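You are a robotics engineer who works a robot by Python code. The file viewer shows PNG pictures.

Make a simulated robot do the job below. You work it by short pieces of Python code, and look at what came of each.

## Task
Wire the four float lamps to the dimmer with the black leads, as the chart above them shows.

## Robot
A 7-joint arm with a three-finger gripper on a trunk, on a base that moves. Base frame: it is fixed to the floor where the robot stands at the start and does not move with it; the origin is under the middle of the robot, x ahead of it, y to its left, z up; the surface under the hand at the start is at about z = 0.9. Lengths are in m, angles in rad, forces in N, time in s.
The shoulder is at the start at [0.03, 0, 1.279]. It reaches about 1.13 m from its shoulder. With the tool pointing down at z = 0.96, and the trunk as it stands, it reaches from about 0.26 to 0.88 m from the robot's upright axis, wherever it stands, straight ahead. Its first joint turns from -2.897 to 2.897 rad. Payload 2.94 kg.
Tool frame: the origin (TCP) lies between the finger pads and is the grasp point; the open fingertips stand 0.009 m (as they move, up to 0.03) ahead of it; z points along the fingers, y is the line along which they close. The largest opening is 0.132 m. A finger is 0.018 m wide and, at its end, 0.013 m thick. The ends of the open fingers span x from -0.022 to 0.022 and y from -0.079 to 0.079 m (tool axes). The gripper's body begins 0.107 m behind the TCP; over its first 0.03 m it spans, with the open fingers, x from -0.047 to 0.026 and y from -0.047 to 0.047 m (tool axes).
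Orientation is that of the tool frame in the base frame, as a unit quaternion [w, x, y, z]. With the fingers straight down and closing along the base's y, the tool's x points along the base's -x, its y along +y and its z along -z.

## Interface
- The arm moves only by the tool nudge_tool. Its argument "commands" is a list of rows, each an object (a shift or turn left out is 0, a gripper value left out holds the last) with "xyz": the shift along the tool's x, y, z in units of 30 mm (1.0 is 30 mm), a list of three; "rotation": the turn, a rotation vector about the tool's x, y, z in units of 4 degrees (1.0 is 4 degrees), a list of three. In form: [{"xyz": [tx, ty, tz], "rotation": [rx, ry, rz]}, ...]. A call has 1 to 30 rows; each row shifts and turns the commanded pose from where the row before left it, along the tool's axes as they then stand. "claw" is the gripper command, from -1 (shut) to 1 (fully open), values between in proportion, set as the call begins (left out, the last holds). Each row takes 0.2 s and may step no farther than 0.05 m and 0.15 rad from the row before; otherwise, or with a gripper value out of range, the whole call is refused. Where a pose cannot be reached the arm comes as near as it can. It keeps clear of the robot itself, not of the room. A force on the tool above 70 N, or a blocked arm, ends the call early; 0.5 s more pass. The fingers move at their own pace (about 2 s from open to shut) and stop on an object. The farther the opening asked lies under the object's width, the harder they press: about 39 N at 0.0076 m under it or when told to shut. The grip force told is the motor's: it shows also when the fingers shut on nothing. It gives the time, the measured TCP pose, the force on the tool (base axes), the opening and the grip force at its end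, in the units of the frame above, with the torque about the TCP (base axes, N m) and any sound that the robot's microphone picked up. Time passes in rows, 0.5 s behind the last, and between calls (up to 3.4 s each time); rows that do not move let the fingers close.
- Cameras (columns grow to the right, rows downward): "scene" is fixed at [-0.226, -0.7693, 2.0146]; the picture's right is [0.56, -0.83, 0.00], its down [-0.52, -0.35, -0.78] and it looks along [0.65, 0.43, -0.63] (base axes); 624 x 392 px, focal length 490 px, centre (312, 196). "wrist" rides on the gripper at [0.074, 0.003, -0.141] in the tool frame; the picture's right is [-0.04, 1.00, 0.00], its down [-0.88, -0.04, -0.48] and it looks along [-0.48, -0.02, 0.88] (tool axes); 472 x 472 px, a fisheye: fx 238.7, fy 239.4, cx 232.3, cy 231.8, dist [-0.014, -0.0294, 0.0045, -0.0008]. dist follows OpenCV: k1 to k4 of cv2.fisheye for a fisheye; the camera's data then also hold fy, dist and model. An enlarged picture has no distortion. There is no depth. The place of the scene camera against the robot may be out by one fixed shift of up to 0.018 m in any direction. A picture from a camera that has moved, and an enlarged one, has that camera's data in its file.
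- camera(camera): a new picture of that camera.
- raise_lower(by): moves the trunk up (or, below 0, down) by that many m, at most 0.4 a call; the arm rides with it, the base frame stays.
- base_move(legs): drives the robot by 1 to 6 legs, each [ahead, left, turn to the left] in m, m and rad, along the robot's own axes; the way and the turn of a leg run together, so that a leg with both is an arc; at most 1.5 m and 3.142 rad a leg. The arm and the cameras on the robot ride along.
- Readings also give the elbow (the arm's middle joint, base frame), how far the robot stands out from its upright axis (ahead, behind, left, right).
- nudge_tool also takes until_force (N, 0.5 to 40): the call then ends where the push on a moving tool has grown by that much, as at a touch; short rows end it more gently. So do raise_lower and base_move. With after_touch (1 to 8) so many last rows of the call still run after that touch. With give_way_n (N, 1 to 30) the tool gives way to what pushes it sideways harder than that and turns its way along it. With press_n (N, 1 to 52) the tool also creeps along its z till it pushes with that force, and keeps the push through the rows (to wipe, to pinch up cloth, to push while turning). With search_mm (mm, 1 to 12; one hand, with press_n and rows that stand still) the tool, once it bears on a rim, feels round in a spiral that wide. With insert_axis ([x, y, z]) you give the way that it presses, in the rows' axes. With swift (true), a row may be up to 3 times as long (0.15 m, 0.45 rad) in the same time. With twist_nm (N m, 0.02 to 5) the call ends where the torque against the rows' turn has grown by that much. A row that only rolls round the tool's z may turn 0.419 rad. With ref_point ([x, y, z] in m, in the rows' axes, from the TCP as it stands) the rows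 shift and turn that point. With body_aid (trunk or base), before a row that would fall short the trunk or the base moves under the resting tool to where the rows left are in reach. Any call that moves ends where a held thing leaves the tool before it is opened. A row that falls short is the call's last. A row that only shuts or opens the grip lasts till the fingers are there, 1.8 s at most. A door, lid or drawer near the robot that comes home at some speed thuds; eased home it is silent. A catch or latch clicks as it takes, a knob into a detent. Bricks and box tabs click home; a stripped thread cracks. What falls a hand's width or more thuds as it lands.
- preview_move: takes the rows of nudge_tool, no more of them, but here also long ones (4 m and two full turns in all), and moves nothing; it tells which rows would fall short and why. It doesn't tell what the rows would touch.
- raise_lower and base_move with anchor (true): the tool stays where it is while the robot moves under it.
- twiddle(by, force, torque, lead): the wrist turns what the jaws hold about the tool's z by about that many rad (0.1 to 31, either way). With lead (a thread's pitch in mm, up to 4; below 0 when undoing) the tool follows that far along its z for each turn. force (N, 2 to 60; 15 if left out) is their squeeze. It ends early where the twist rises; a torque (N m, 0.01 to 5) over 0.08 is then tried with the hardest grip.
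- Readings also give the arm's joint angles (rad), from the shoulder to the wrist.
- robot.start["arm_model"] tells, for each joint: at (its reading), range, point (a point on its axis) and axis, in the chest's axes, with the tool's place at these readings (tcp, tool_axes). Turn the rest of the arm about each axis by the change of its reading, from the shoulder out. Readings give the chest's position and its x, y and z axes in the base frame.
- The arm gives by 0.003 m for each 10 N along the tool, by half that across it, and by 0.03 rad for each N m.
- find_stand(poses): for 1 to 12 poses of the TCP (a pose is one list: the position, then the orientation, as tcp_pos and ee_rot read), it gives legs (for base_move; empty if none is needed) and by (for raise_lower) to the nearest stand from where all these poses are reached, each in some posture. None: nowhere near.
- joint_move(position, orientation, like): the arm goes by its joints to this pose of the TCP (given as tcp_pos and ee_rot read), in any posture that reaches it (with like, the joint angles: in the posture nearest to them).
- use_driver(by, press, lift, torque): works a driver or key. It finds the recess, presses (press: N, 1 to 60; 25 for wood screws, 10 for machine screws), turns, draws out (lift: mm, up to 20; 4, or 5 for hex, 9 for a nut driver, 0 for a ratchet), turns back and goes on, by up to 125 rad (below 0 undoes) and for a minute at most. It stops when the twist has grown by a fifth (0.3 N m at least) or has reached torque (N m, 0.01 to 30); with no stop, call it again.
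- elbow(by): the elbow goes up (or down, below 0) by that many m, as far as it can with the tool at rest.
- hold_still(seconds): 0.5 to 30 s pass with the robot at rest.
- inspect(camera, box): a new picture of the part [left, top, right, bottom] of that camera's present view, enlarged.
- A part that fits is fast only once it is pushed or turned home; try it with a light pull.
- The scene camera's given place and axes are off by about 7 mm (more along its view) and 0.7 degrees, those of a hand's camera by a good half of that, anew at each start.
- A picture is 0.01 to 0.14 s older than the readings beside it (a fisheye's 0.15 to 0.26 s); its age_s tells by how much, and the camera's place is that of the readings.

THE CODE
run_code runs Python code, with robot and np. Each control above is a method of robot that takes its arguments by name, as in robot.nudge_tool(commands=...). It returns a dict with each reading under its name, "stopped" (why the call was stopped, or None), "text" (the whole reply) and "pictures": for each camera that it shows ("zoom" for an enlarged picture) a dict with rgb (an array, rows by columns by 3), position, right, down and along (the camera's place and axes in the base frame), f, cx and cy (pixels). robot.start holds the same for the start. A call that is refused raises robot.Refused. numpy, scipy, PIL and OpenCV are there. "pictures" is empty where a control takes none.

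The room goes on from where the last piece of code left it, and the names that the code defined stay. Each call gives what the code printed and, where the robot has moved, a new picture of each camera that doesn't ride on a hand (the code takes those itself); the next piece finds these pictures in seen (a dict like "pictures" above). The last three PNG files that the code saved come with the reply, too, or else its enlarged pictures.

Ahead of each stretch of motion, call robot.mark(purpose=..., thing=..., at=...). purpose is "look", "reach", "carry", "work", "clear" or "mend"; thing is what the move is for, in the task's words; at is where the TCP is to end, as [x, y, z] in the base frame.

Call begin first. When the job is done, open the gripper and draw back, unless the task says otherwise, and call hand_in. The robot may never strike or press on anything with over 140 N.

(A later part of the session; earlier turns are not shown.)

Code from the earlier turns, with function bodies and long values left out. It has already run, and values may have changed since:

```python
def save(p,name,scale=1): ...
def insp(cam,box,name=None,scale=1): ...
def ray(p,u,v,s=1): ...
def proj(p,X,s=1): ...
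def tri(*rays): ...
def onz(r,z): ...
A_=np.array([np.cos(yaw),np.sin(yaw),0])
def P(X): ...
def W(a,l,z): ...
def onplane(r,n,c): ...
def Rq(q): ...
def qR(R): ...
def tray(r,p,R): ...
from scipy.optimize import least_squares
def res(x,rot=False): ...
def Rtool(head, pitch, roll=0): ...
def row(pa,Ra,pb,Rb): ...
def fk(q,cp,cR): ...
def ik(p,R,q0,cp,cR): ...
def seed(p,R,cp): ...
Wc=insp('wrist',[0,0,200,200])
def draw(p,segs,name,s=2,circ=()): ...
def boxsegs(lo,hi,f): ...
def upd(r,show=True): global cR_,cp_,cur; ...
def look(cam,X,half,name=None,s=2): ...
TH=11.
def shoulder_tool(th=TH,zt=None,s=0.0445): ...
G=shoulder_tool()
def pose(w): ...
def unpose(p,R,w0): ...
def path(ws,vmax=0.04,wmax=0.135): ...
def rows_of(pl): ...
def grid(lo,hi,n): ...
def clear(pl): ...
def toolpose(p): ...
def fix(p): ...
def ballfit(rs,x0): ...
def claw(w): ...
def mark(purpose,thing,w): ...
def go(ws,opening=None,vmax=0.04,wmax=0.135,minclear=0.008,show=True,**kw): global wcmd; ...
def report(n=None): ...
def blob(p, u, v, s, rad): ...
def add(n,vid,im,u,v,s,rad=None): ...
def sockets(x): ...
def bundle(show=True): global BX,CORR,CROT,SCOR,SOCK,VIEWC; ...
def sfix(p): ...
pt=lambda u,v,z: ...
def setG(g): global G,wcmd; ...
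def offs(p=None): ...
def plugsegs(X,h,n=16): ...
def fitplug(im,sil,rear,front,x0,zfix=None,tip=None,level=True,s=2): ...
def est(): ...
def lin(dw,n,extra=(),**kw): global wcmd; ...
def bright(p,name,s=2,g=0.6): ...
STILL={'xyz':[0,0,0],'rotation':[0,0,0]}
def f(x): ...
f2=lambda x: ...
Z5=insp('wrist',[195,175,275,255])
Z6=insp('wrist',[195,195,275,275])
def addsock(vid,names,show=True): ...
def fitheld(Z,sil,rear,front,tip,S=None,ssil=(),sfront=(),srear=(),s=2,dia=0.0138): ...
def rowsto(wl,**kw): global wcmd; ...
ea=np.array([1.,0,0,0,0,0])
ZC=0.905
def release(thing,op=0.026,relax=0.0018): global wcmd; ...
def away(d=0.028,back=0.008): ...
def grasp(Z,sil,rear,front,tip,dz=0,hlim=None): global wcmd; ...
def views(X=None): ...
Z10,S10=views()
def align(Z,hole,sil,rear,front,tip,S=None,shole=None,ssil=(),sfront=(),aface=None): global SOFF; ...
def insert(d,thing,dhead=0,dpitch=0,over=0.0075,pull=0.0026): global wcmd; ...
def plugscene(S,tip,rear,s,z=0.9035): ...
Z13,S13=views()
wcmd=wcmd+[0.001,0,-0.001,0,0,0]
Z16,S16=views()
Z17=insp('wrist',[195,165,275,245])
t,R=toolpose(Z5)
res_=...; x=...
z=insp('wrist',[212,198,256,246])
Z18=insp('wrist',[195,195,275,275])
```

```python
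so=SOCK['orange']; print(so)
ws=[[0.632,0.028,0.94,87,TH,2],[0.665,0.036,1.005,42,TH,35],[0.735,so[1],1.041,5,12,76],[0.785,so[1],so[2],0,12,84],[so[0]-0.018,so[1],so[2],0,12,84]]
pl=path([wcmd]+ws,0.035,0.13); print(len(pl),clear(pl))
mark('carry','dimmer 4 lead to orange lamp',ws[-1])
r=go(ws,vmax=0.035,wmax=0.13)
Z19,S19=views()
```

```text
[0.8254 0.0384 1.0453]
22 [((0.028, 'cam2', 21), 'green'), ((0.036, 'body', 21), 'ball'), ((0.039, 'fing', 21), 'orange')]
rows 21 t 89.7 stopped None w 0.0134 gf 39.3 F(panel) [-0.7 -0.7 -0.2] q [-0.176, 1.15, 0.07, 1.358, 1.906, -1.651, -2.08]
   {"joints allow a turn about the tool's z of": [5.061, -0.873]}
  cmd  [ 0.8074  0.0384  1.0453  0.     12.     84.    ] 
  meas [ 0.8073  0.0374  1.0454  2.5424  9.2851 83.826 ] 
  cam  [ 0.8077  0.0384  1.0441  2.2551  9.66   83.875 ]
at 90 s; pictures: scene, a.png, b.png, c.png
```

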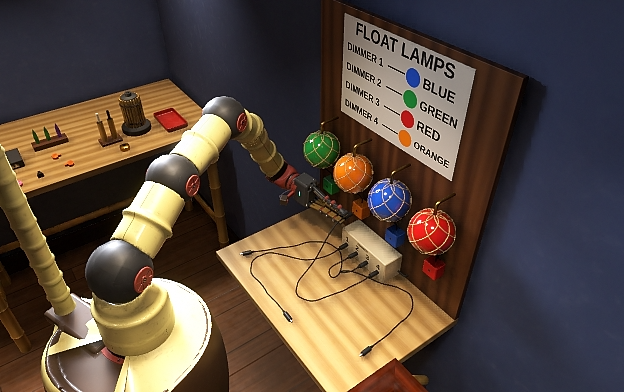

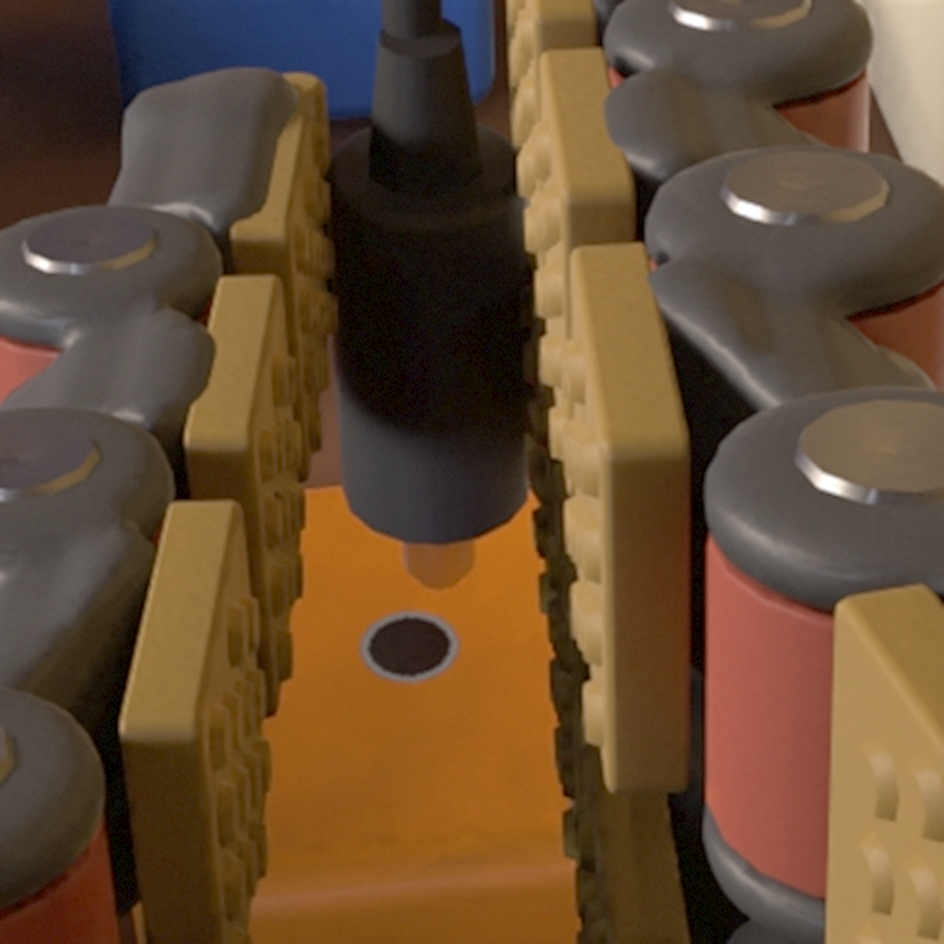

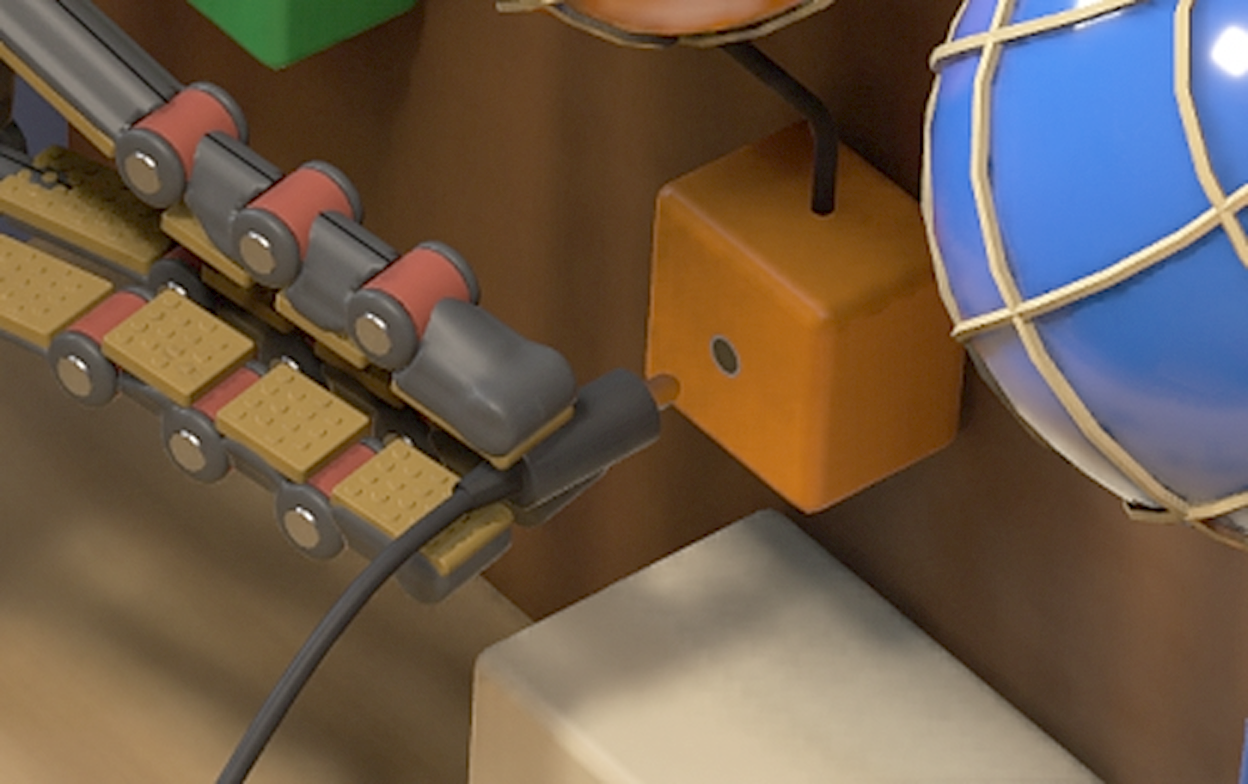

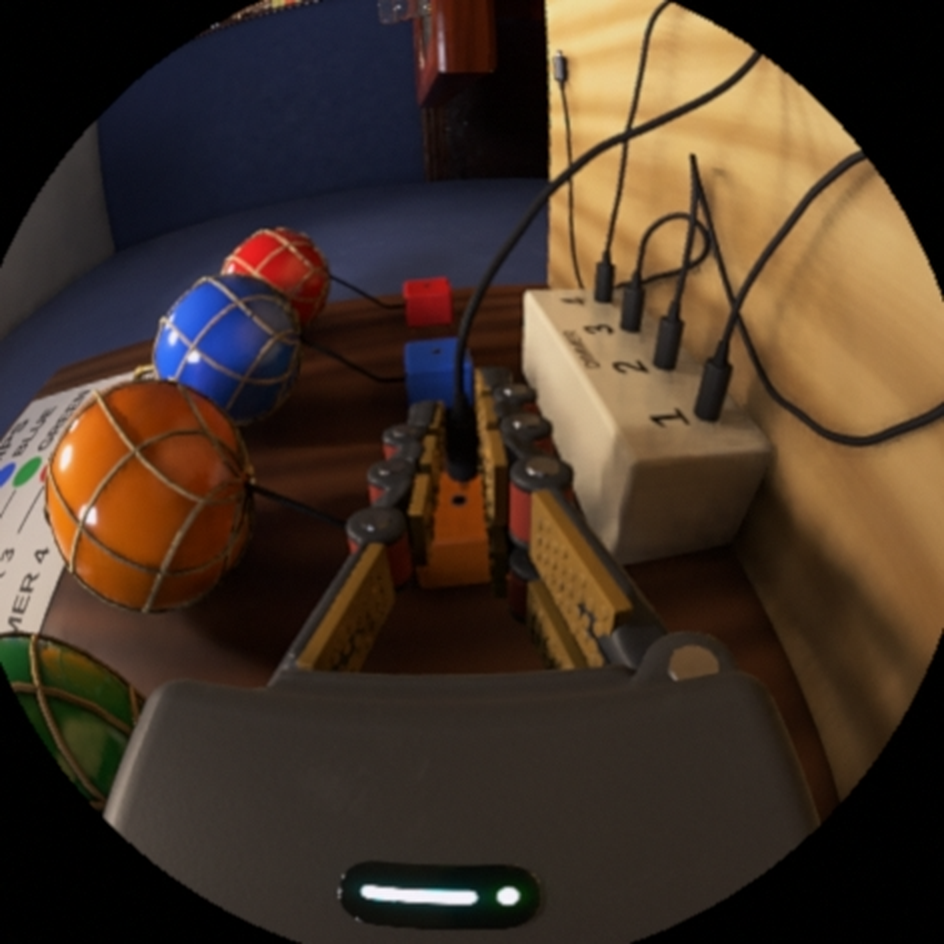

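```python
sk,x=align(Z19,(410,647),[(329,185),(339,400),(342,475),(528,475)],[(426,229),(370,126),(480,125)],[(436,543)],(439,589),S19,(724,355),[(640,449),(560,490),(600,376)],[(632,372),(650,391),(661,422)])
print(P(onplane(ray(fix(Z19),410,647,2),A_,0.8254)))
add('orange',19,Z19,*blob(Z19,410,647,2,62)[0],2)
```

```text
hole 409.1586073500967 646.9323017408124 1034
scene hole 724.9636363636364 355.76363636363635 [-0.0006 -0.0002 -0.0008]
socket [0.8248 0.0375 1.0473] 
plug [0.8066 0.0391 1.0447 0.4905 1.4855] [-0.9 -0.5 -0.  -0.4 -1.2  0.7 -3.   0.5 -1.2  1.3  0.4  0.5 -1.2 -0.8  0.   0.5] 
held [-0.0237 -0.0003  0.0302] 
diff [ 0.0182 -0.0016  0.0026] diff by G [ 0.0171 -0.0009  0.0032]
[0.8254 0.0369 1.0472]
at 90 s; pictures: none, as the robot has not moved
```

```python
tg=insert([0.0182,-0.0016,0.0024],'dimmer 4 lead into orange lamp',pull=0.003)
ST=insp('scene',[215,190,465,370],'c.png',2.5)
```

```text
rows 12 t 92.9 stopped stopped in row 12: the force on the tool changed by as much as was asked; the commanded pose now lies on the row's line, as far along as the tool got w 0.0134 gf 38.7 F(panel) [-5.8  2.6 -0.7] q [-0.159, 1.19, 0.047, 1.286, 1.897, -1.67, -2.138]
   {"joints allow a turn about the tool's z of": [5.236, -0.873], 'heard': 'snap', 'stopped in row 12': "the force on the tool changed by as much as was asked; the commanded pose now lies on the row's line, as far along as the tool got"}
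  cmd  [ 0.8331  0.0368  1.0477  0.     12.     84.    ] 
  meas [ 0.8259  0.036   1.0477  5.3897  5.5414 84.1474] 
  cam  [ 0.8258  0.0361  1.0469  5.007   5.9817 84.1604]
at 93 s; pictures: scene, a.png, b.png, c.png
```

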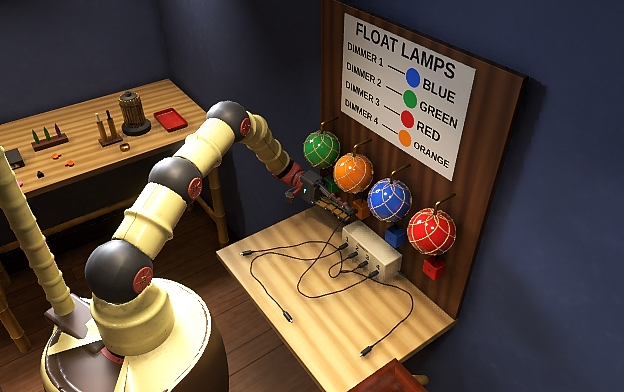

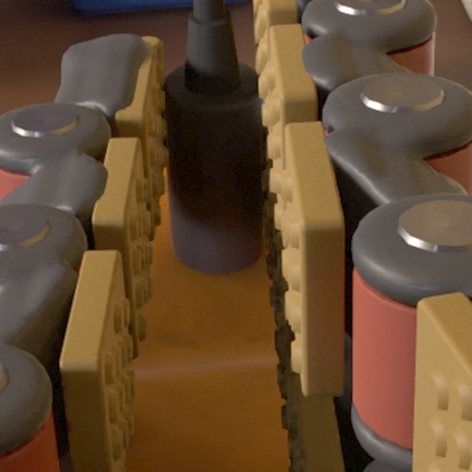

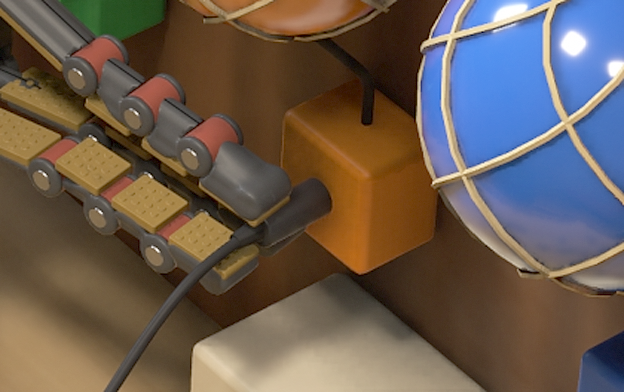

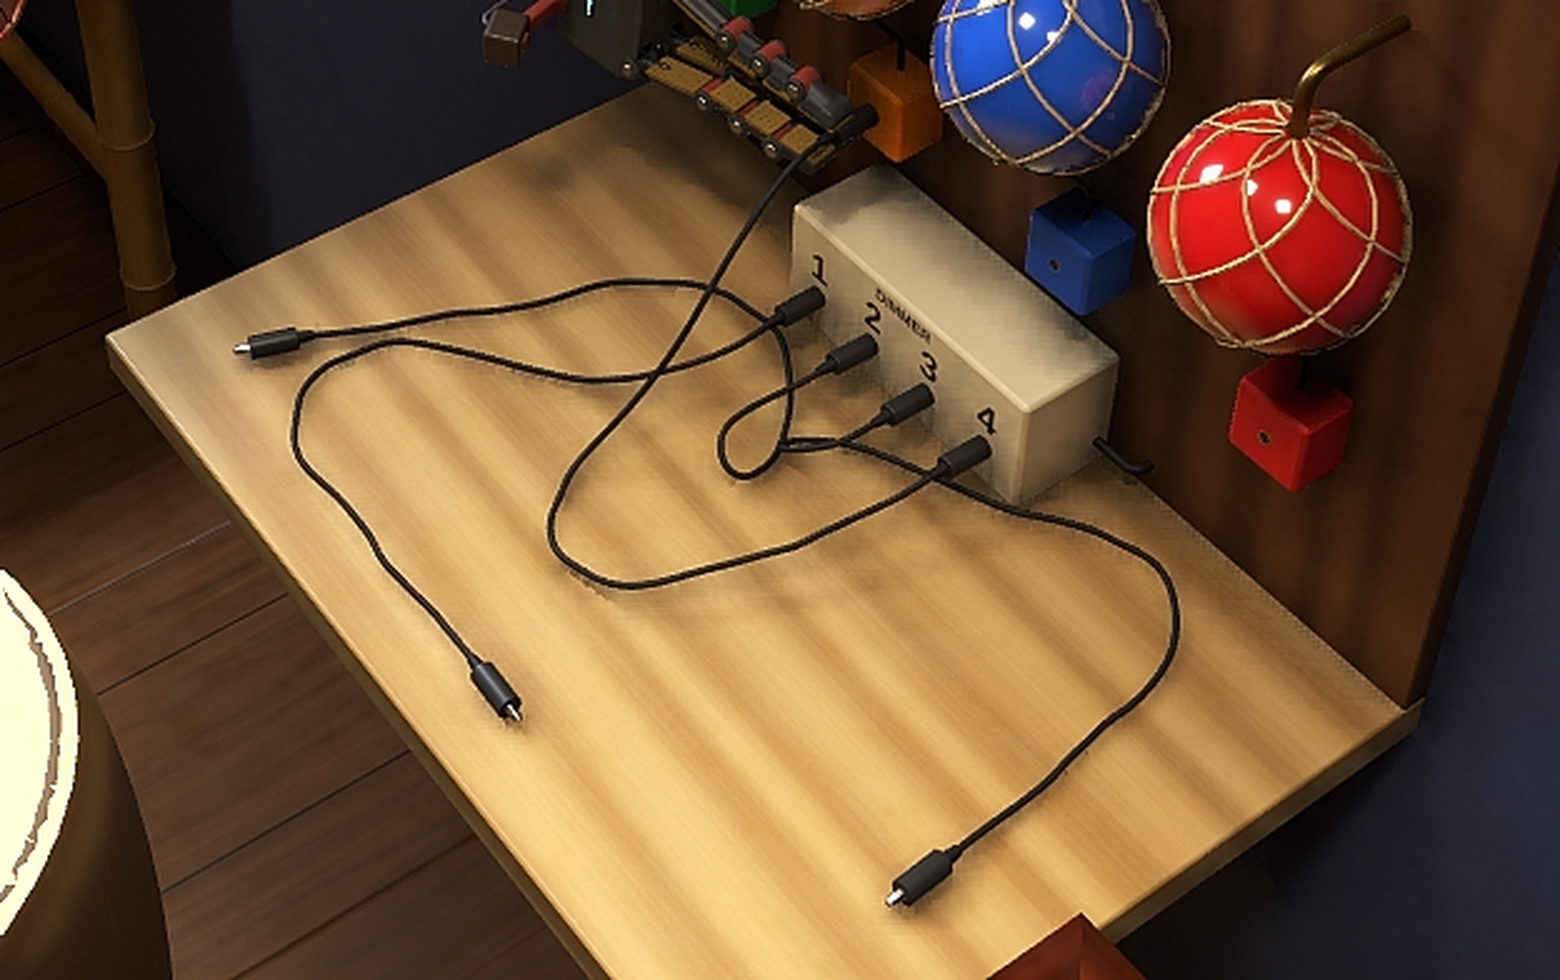

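```python
wcmd=tg+ea*0.0017
r=lin([-0.0034,0,0],1,extra=[STILL]*3); print('pull',P(np.array(r['mean force'])))
S=look('scene',W(*tg[:3]),22); bright(S,'b.png',1)
wB1=plugscene(ST,(520,720),(481,669),2.5,0.9048); print(wB1)
ws=[away(0.026,0.008),[0.72,0.085,1.05,-8,TH,70],[0.58,0.01,1.01,-52,TH,28],[0.50,-0.075,0.955,-88,TH,3],wB1+[0,0,0.02,0,0,0]]
pl=path([wcmd]+ws); print(len(pl),clear(pl),robot.preview_move(commands=rows_of(pl+[pose(wB1)]))['text'])
def simik(pl,step=1):
    q=np.array(cur['joint angles']); cp=np.array(cur['chest position']); cR=np.array(cur['chest axes']).T
    for i,(p,R) in enumerate(pl):
        q,e=ik(p,R,q,cp,cR)
        if i%step==0 or i==len(pl)-1: print(i,np.round(q,2),round(e,4))
sb=SOCK['blue']
wsb=[[0.50,-0.088,0.94,-89,TH,-3],[0.62,-0.105,1.015,-42,TH,-37],[0.735,sb[1],1.043,-5,12,-76],[0.785,sb[1],1.047,0,12,-84],[sb[0]-0.018,sb[1],1.047,0,12,-84]]
pl2=path([wB1]+wsb,0.035,0.13); print(len(pl2),clear(pl2))
simik(pl+pl2,2)
print(robot.preview_move(commands=rows_of((pl+pl2)[::2]))['text'])
```

```text
rows 1 t 93.9 stopped None w 0.0134 gf 38.6 F(panel) [ 5.1  0.6 -1.6] q [-0.162, 1.171, 0.058, 1.314, 1.888, -1.653, -2.115]
   {'mean force': [3.66, -0.46, -2.23], "joints allow a turn about the tool's z of": [5.236, -0.873]}
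  cmd  [ 0.8239  0.0368  1.0477  0.     12.     84.    ] 
  meas [ 0.8263  0.0368  1.0477  2.6233  9.366  83.8253] 
  cam  [ 0.8266  0.0367  1.0459  2.482   9.5299 83.8968]
pull [ 3.5878  0.8572 -2.23  ]
[  0.4946  -0.0864   0.905  -92.0983  11.       0.    ]
21 [((0.011, 'cam2', 0), 'green'), ((0.027, 'fing', 0), 'orange'), ((0.03, 'body', 1), 'ball')] every row is in reach
22 [((0.028, 'cam2', 21), 'red'), ((0.035, 'body', 21), 'ball'), ((0.039, 'fing', 21), 'blue')]
0 [-0.16  1.17  0.06  1.3   1.89 -1.66 -2.11] 0.0
2 [-0.22  1.14  0.08  1.32  1.96 -1.68 -2.09] 0.0
4 [-0.26  0.97  0.14  1.42  2.2  -1.58 -2.  ] 0.0
6 [-0.23  0.84  0.18  1.51  2.39 -1.46 -1.93] 0.0
8 [-0.17  0.73  0.2   1.6   2.54 -1.33 -1.84] 0.0
10 [-0.08  0.62  0.24  1.7   2.65 -1.17 -1.75] 0.0
12 [ 0.    0.51  0.27  1.83  2.73 -0.99 -1.64] 0.0
14 [ 0.09  0.42  0.3   1.97  2.78 -0.79 -1.51] 0.0
16 [ 0.18  0.3   0.4   2.06  2.77 -0.6  -1.34] 0.0
18 [ 0.27  0.19  0.58  2.09  2.64 -0.39 -1.05] 0.0
20 [ 0.3   0.18  0.7   2.05  2.44 -0.29 -0.8 ] 0.0
22 [ 0.3   0.2   0.7   2.06  2.34 -0.27 -0.71] 0.0
24 [ 0.33 -0.01  0.77  2.11  2.14 -0.21 -0.68] 0.0
26 [ 0.42 -0.25  0.98  2.05  1.94 -0.08 -0.75] 0.0
28 [ 0.57 -0.36  1.1   1.99  1.8   0.14 -0.91] 0.0
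30 [ 0.74 -0.32  1.12  1.92  1.66  0.4  -1.06] 0.0
32 [ 0.88 -0.18  1.12  1.79  1.49  0.68 -1.15] 0.0
34 [ 0.97  0.01  1.08  1.62  1.35  0.94 -1.19] 0.0
36 [ 1.01  0.26  1.    1.43  1.24  1.2  -1.19] 0.0
38 [ 1.    0.54  0.86  1.23  1.18  1.45 -1.14] 0.0
40 [ 0.95  0.87  0.66  1.    1.2   1.7  -1.02] 0.0
42 [ 0.92  0.94  0.6   0.92  1.23  1.71 -0.96] 0.0
every row is in reach
at 94 s; pictures: scene, b.png
```

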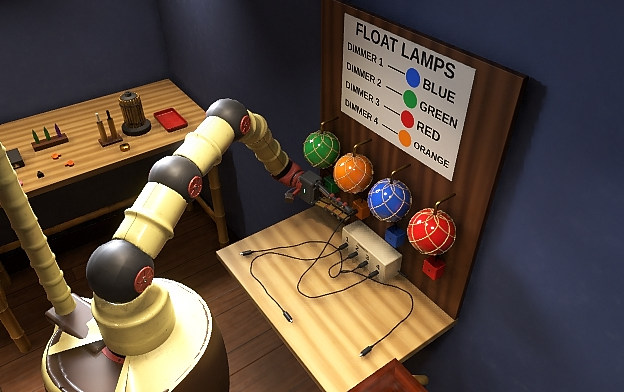

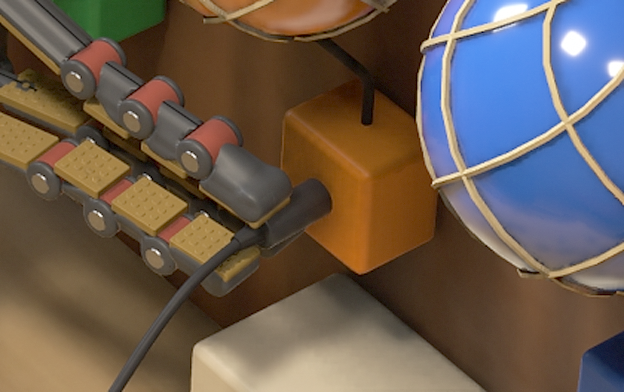

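```python
release('dimmer 4 lead in orange lamp',op=0.025,relax=0.001)
ws[0]=away(0.026,0.008)
mark('reach','free plug of dimmer 1 lead',wB1)
r=go(ws)
Z20=insp('wrist',[195,165,275,245]); bright(Z20,'a.png')
```

```text
rows 1 t 94.9 stopped None w 0.0244 gf 0.1 F(panel) [ 1.  -0.6  0. ] q [-0.161, 1.173, 0.056, 1.309, 1.887, -1.66, -2.117]
   {'mean force': [0.72, 0.33, -1.39], "joints allow a turn about the tool's z of": [5.236, -0.873]}
  cmd  [ 0.8249  0.0368  1.0477  0.     12.     84.    ] 
  meas [ 0.8242  0.0352  1.0493  1.3873 10.4402 84.2966] 
  cam  [ 0.8246  0.0344  1.0473  1.4616 10.3782 84.0961]
rows 20 t 99.9 stopped None w 0.0244 gf 0.0 F(panel) [-0.   0.3  0.7] q [0.293, 0.274, 0.56, 2.129, 2.377, -0.267, -0.717]
   {"joints allow a turn about the tool's z of": [4.189, -2.618]}
  cmd  [  0.4946  -0.0864   0.925  -92.0983  11.       0.    ] 
  meas [  0.4958  -0.0828   0.9215 -92.187   10.6969   0.0801] 
  cam  [  0.4945  -0.0841   0.9214 -92.0901  10.6814   0.1254]
at 100 s; pictures: scene, a.png
```

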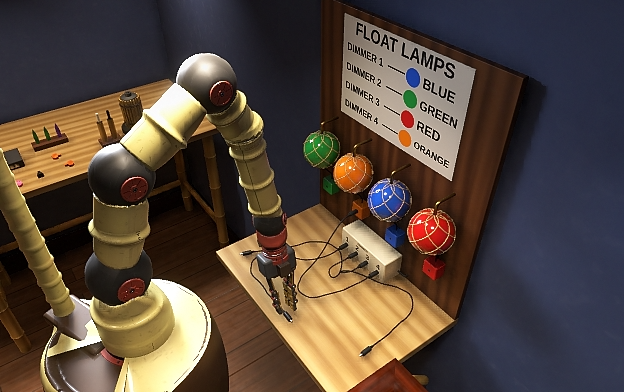

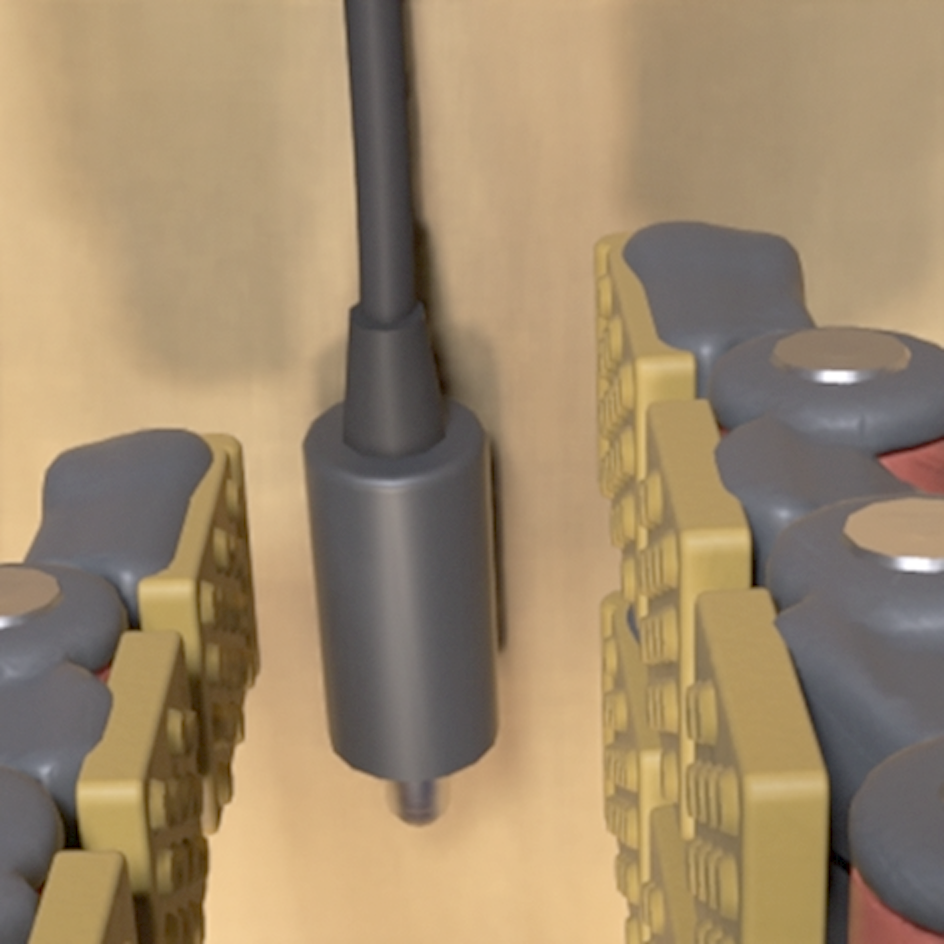

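```python
def grasp(Z,sil,rear,front,tip):
    global wcmd
    wcmd=est(); wc=unpose(*toolpose(Z),wcmd)
    x,res_=fitplug(Z,sil,rear,front,[wc[0],wc[1],ZC,wc[3]],tip=tip,zfix=0.9045+wc[2]-wcmd[2]); print('plug',x,res_)
    assert np.abs(res_).max()<5
    h=np.radians(x[3]); tgt=np.array([x[0]-0.0006*np.cos(h),x[1]-0.0006*np.sin(h),x[2]+0.0001,x[3],TH,0]); d=tgt-wc; print('move',d)
    go([wcmd+d],vmax=0.010)
    upd(robot.nudge_tool(commands=[STILL],claw=-1),False); report()
    Zh=insp('wrist',[195,195,275,275]); bright(Zh,'a.png'); return Zh
Z21=grasp(Z20,[(303,457),(488,448),(329,722),(499,716)],[(395,492)],[(415,780)],(419,826))
```

```text
plug [  0.4921  -0.0877   0.9026 -91.7832  -0.1632] [-0.2 -0.2 -0.8 -1.   2.4 -1.3 -2.8 -3.8 -1.6]
move [-0.0025 -0.003  -0.0187  0.3069  0.3186 -0.1254]
rows 4 t 101.0 stopped None w 0.0244 gf 0.1 F(panel) [ 0.6 -0.7  7.1] q [0.298, 0.265, 0.646, 2.077, 2.278, -0.25, -0.628]
   {"joints allow a turn about the tool's z of": [4.189, -2.793]}
  cmd  [  0.4927  -0.0865   0.9027 -91.8317  11.0077  -0.0227] 
  meas [  0.4936  -0.0879   0.9062 -91.7336  10.8559  -0.324 ] 
  cam  [  0.4941  -0.0867   0.9063 -91.763   10.8879  -0.2937]
rows None t 102.2 stopped None w 0.0135 gf 38.8 F(panel) [ 1.8 -0.6  3.3] q [0.302, 0.258, 0.658, 2.072, 2.265, -0.244, -0.618]
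   {'mean force': [1.06, -0.76, 5.09], "joints allow a turn about the tool's z of": [4.189, -2.793]}
  cmd  [  0.4927  -0.0865   0.9027 -91.8317  11.0077  -0.0227] 
  meas [  0.495   -0.0874   0.9047 -91.7713  10.626   -0.6149] 
  cam  [  0.4956  -0.088    0.903  -91.808   10.7846  -0.5796]
at 102 s; pictures: scene, a.png
```

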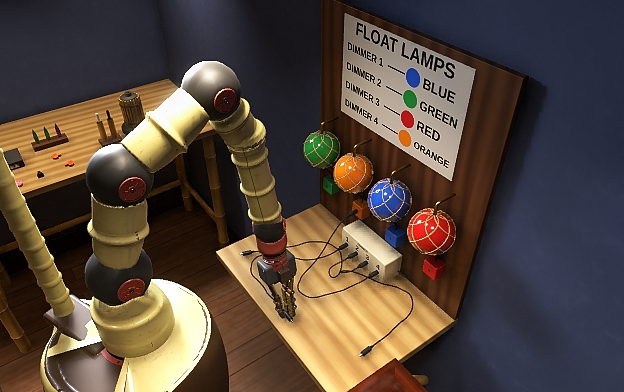

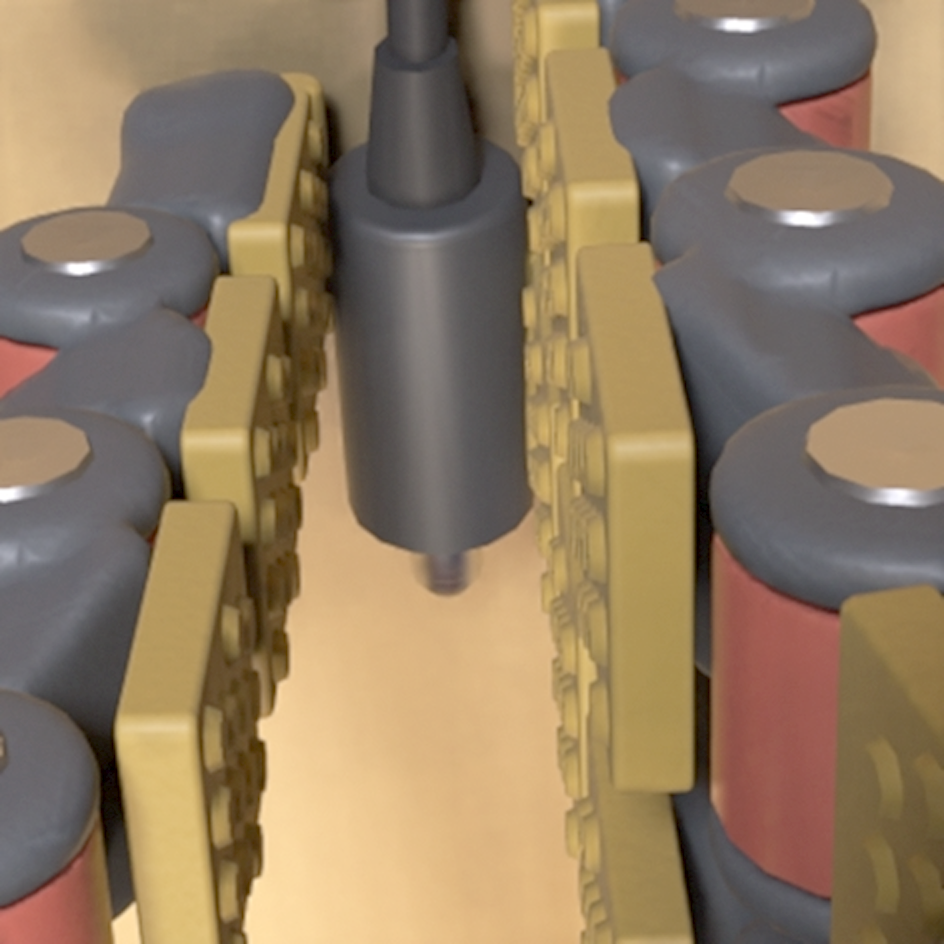

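```python
print('glass',P(onz(ray(fix(Wc),110,170,2),0.99)))
pl2=path([wcmd]+wsb,0.035,0.13); print(np.array([P(p-0.268*R[:,2]) for p,R in pl2[::3]]))
mark('carry','dimmer 1 lead to blue lamp',wsb[-1])
r=go(wsb,vmax=0.035,wmax=0.13)
Z22,S22=views()
```

```text
glass [ 0.3189 -0.5894  0.99  ]
[[ 0.495  -0.0052  1.1917]
 [ 0.4667 -0.0146  1.2473]
 [ 0.4364 -0.064   1.2621]
 [ 0.4348 -0.1453  1.2539]
 [ 0.4662 -0.2403  1.2237]
 [ 0.5317 -0.3279  1.1716]
 [ 0.6426 -0.3874  1.1022]
 [ 0.7211 -0.3975  1.0769]]
rows 21 t 107.6 stopped None w 0.0135 gf 38.6 F(panel) [-0.4 -0.3 -0.2] q [0.918, 0.834, 0.852, 0.71, 1.239, 1.721, -0.904]
   {"joints allow a turn about the tool's z of": [4.014, -2.269]}
  cmd  [  0.8073  -0.1115   1.047    0.      12.     -84.    ] 
  meas [  0.8065  -0.1132   1.0512   1.2573  13.3952 -83.7499] 
  cam  [  0.8075  -0.1142   1.0507   2.7789  14.7541 -83.7614]
at 108 s; pictures: scene, a.png, b.png, c.png
```

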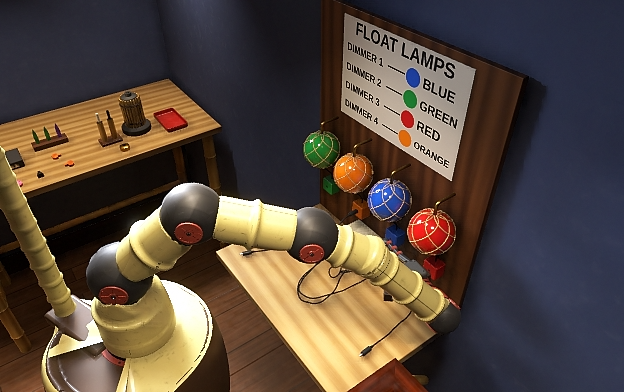

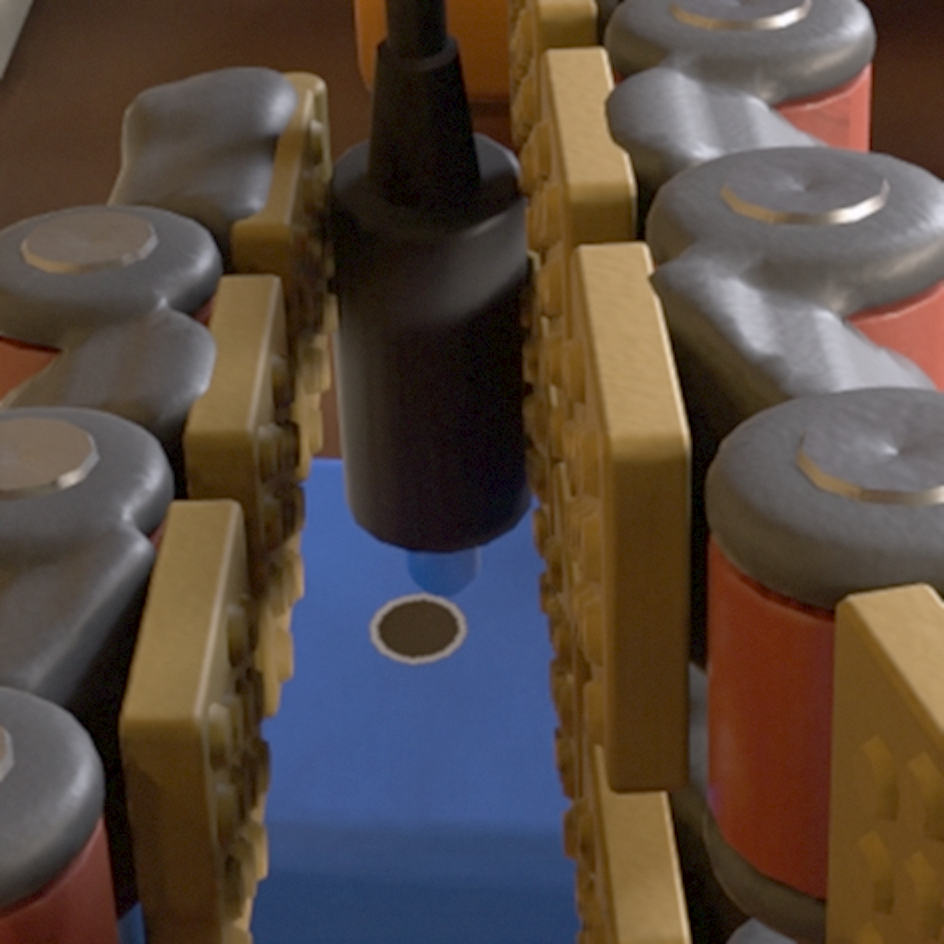

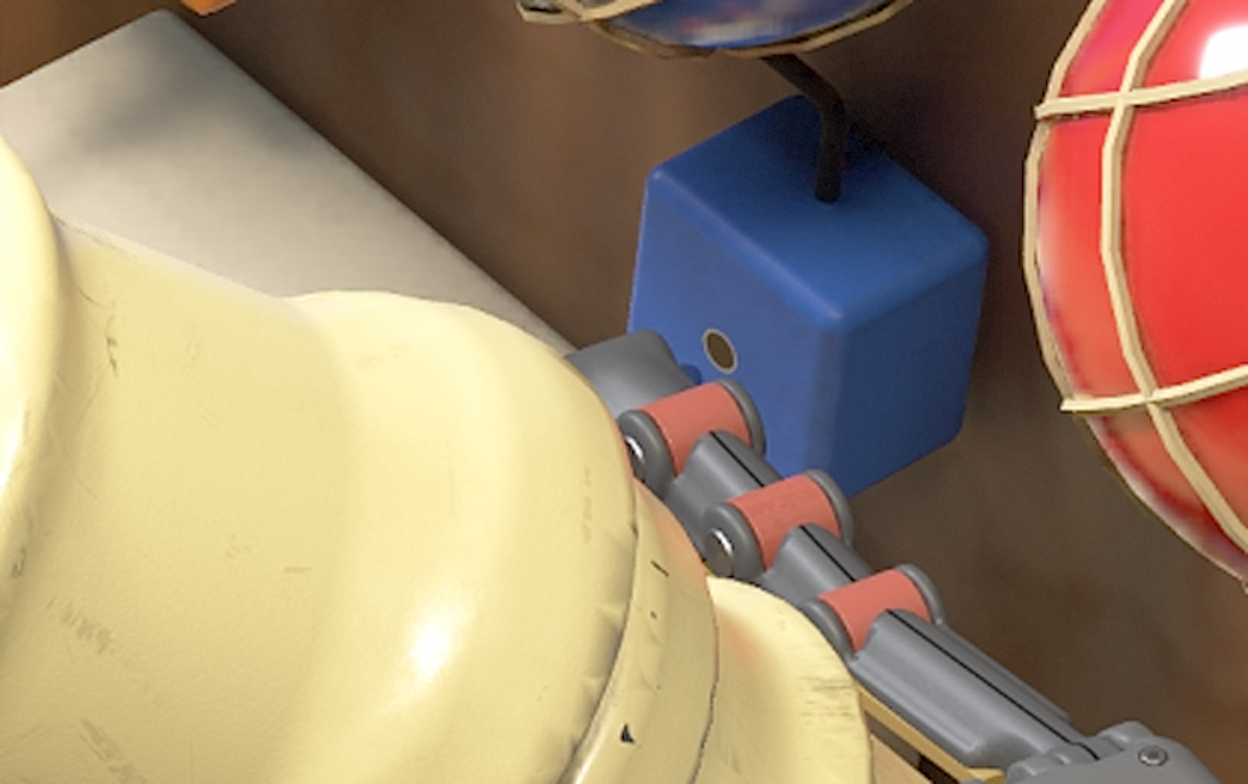

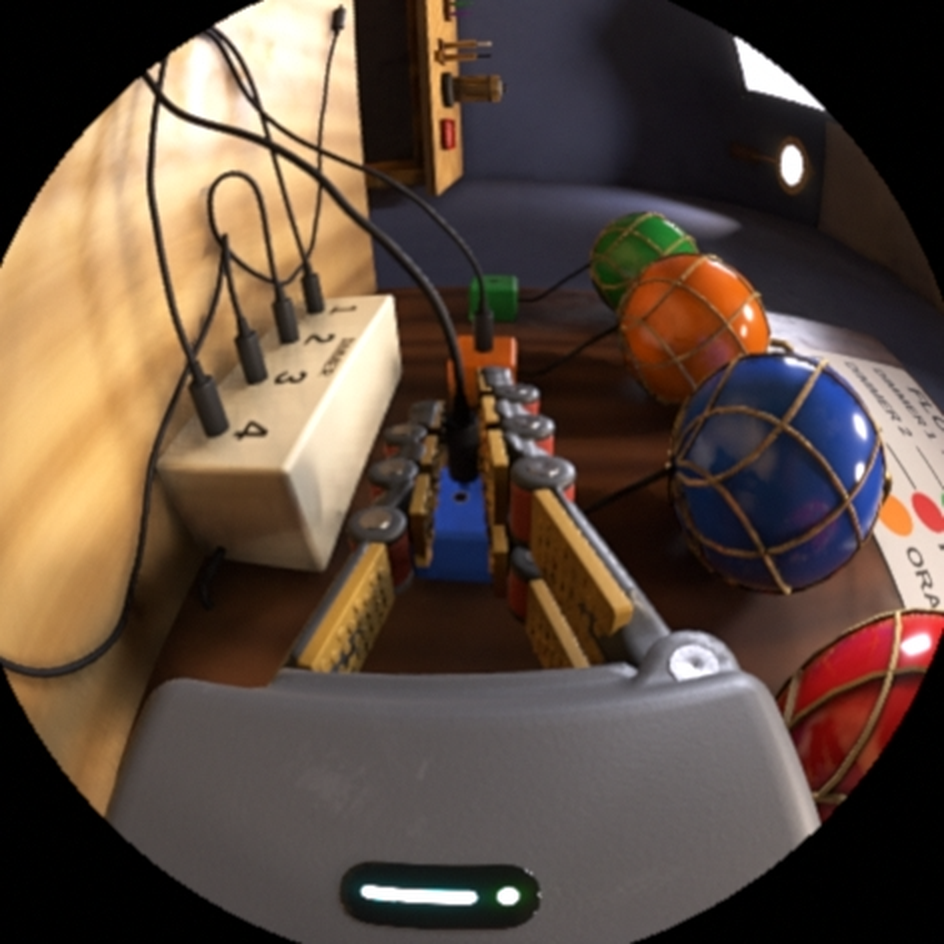

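```python
from scipy.ndimage import map_coordinates
def ring(Z,u,v):
    # centre line of the bright ring, back-projected on the socket face plane at unit depth
    g=np.asarray(Z['rgb']).astype(float); (u,v),_=blob(Z,u,v,2,62); u/=2; v/=2; c=g[int(v)-3:int(v)+4,int(u)-3:int(u)+4].mean((0,1)); D=g.min(axis=2)-c.min(); pts=[]
    for t in np.linspace(0,2*np.pi,90,endpoint=False):
        rr=np.arange(8,30,0.1); pr=map_coordinates(D,[v-.5+rr*np.sin(t)*0.72,u-.5+rr*np.cos(t)],order=1)
        k0=np.argmax(pr>0.3*pr.max()); top=pr[k0:k0+30].max(); k=np.argmax(pr>0.5*top); pts.append((u+rr[k]*np.cos(t),v+rr[k]*np.sin(t)*0.72))
    q=fix(Z); o=np.array(q['position']); Xs=np.array([P(onplane(ray(q,a,b),A_,o@A_+1)-o) for a,b in pts])
    s=least_squares(lambda x:np.linalg.norm(Xs[:,1:]-x[:2],axis=1)-x[2],[*Xs[:,1:].mean(0),.02]); return np.r_[1,s.x[:2]],s.x[2],P(o)
for Z,uv,d in [(Z6,(436,675),(17.5,-.6,1.8)),(Z10,(443,674),(17.6,-.4,1.1)),(Z13,(463,650),(16.4,.8,1.0)),(Z16,(433,673),(18.8,-.9,1.2)),(Z19,(410,647),(18.2,-1.6,2.4)),(Z22,(418,628),None)]:
    c,rad,o=ring(Z,*uv); t,R=toolpose(Z); g=P(t+R@G)
    print(None if d is None else round(1000*rad*(g[0]+d[0]/1000-o[0]),3),d,1000*(o+c*0.00325/rad-g))
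t,R=toolpose(Z22); print('plane',1000*P(onplane(ray(fix(Z22),418,628,2),A_,0.8258)-t-R@G))
S=look('scene',W(*sb),12); bright(S,'a.png')
```

```text
3.175 (17.5, -0.6, 1.8) [21.011  -1.6955 -1.2844]
3.13 (17.6, -0.4, 1.1) [23.2895 -1.2459 -3.8986]
3.2 (16.4, 0.8, 1.0) [18.718   0.8934 -1.8911]
3.178 (18.8, -0.9, 1.2) [22.2214 -2.5906 -2.4476]
3.191 (18.2, -1.6, 2.4) [21.0154 -4.878   2.9445]
None None [19.9623  5.0996 -3.2552]
plane [18.3491  3.5242 -3.0338]
at 108 s; pictures: a.png
```

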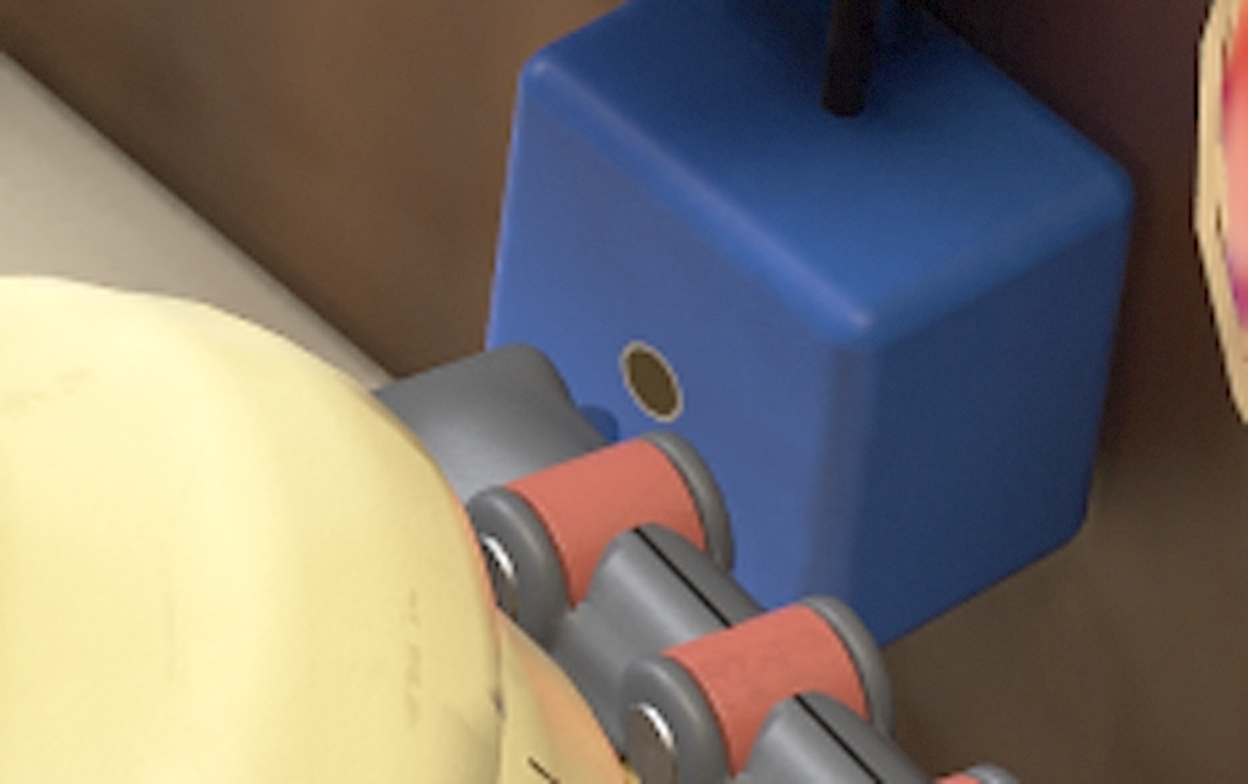

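```python
Xh,e1=tri(ray(fix(Z22),418,628,2),ray(sfix(S),652,381,2)); Xp,e2=tri(ray(fix(Z22),445,561,2),ray(sfix(S),593,431,2))
print(1000*P(Xh-Xp)+[7.3,0,0],e1,e2)
```

```text
[18.0822  3.7344 -2.8898] [np.float64(2.8845286798181438e-05), np.float64(2.8845286798330408e-05)] [np.float64(8.204427751752212e-07), np.float64(8.204427753309876e-07)]
at 108 s; pictures: none, as the robot has not moved
```

```python
tg=insert([0.0180,0.0034,-0.0029],'dimmer 1 lead into blue lamp',over=0.0065,pull=0.002)
Zw=robot.camera(camera='wrist')['pictures']['wrist']; save(Zw,'a.png',2)
ST=insp('scene',[215,190,465,370],'c.png',2.5)
```

```text
rows 11 t 110.0 stopped None w 0.0135 gf 39.3 F(panel) [-16.6  -3.3   2.5] q [0.895, 0.915, 0.791, 0.653, 1.253, 1.731, -0.859]
   {"joints allow a turn about the tool's z of": [3.84, -2.269], 'heard': 'snap'}
  cmd  [  0.8318  -0.1081   1.0441   0.      12.     -84.    ] 
  meas [  0.8253  -0.1103   1.0488   2.4141  13.6046 -83.9186] 
  cam  [  0.8253  -0.1093   1.0472   3.0119  14.138  -83.9345]
rows 2 t 110.9 stopped None w 0.0135 gf 38.3 F(panel) [ 2.9 -1.4  3.1] q [0.902, 0.885, 0.815, 0.677, 1.264, 1.719, -0.878]
   {'mean force': [-0.71, -1.55, 4.33], "joints allow a turn about the tool's z of": [4.014, -2.269]}
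  cmd  [  0.8233  -0.1081   1.0441   0.      12.     -84.    ] 
  meas [  0.825   -0.1095   1.0481   3.3286  15.7229 -84.    ] 
  cam  [  0.8247  -0.1103   1.0479   2.6304  14.9188 -84.1303]
pull [-0.1192 -1.7007  4.33  ]
at 111 s; pictures: scene, b.png, a.png, c.png
```

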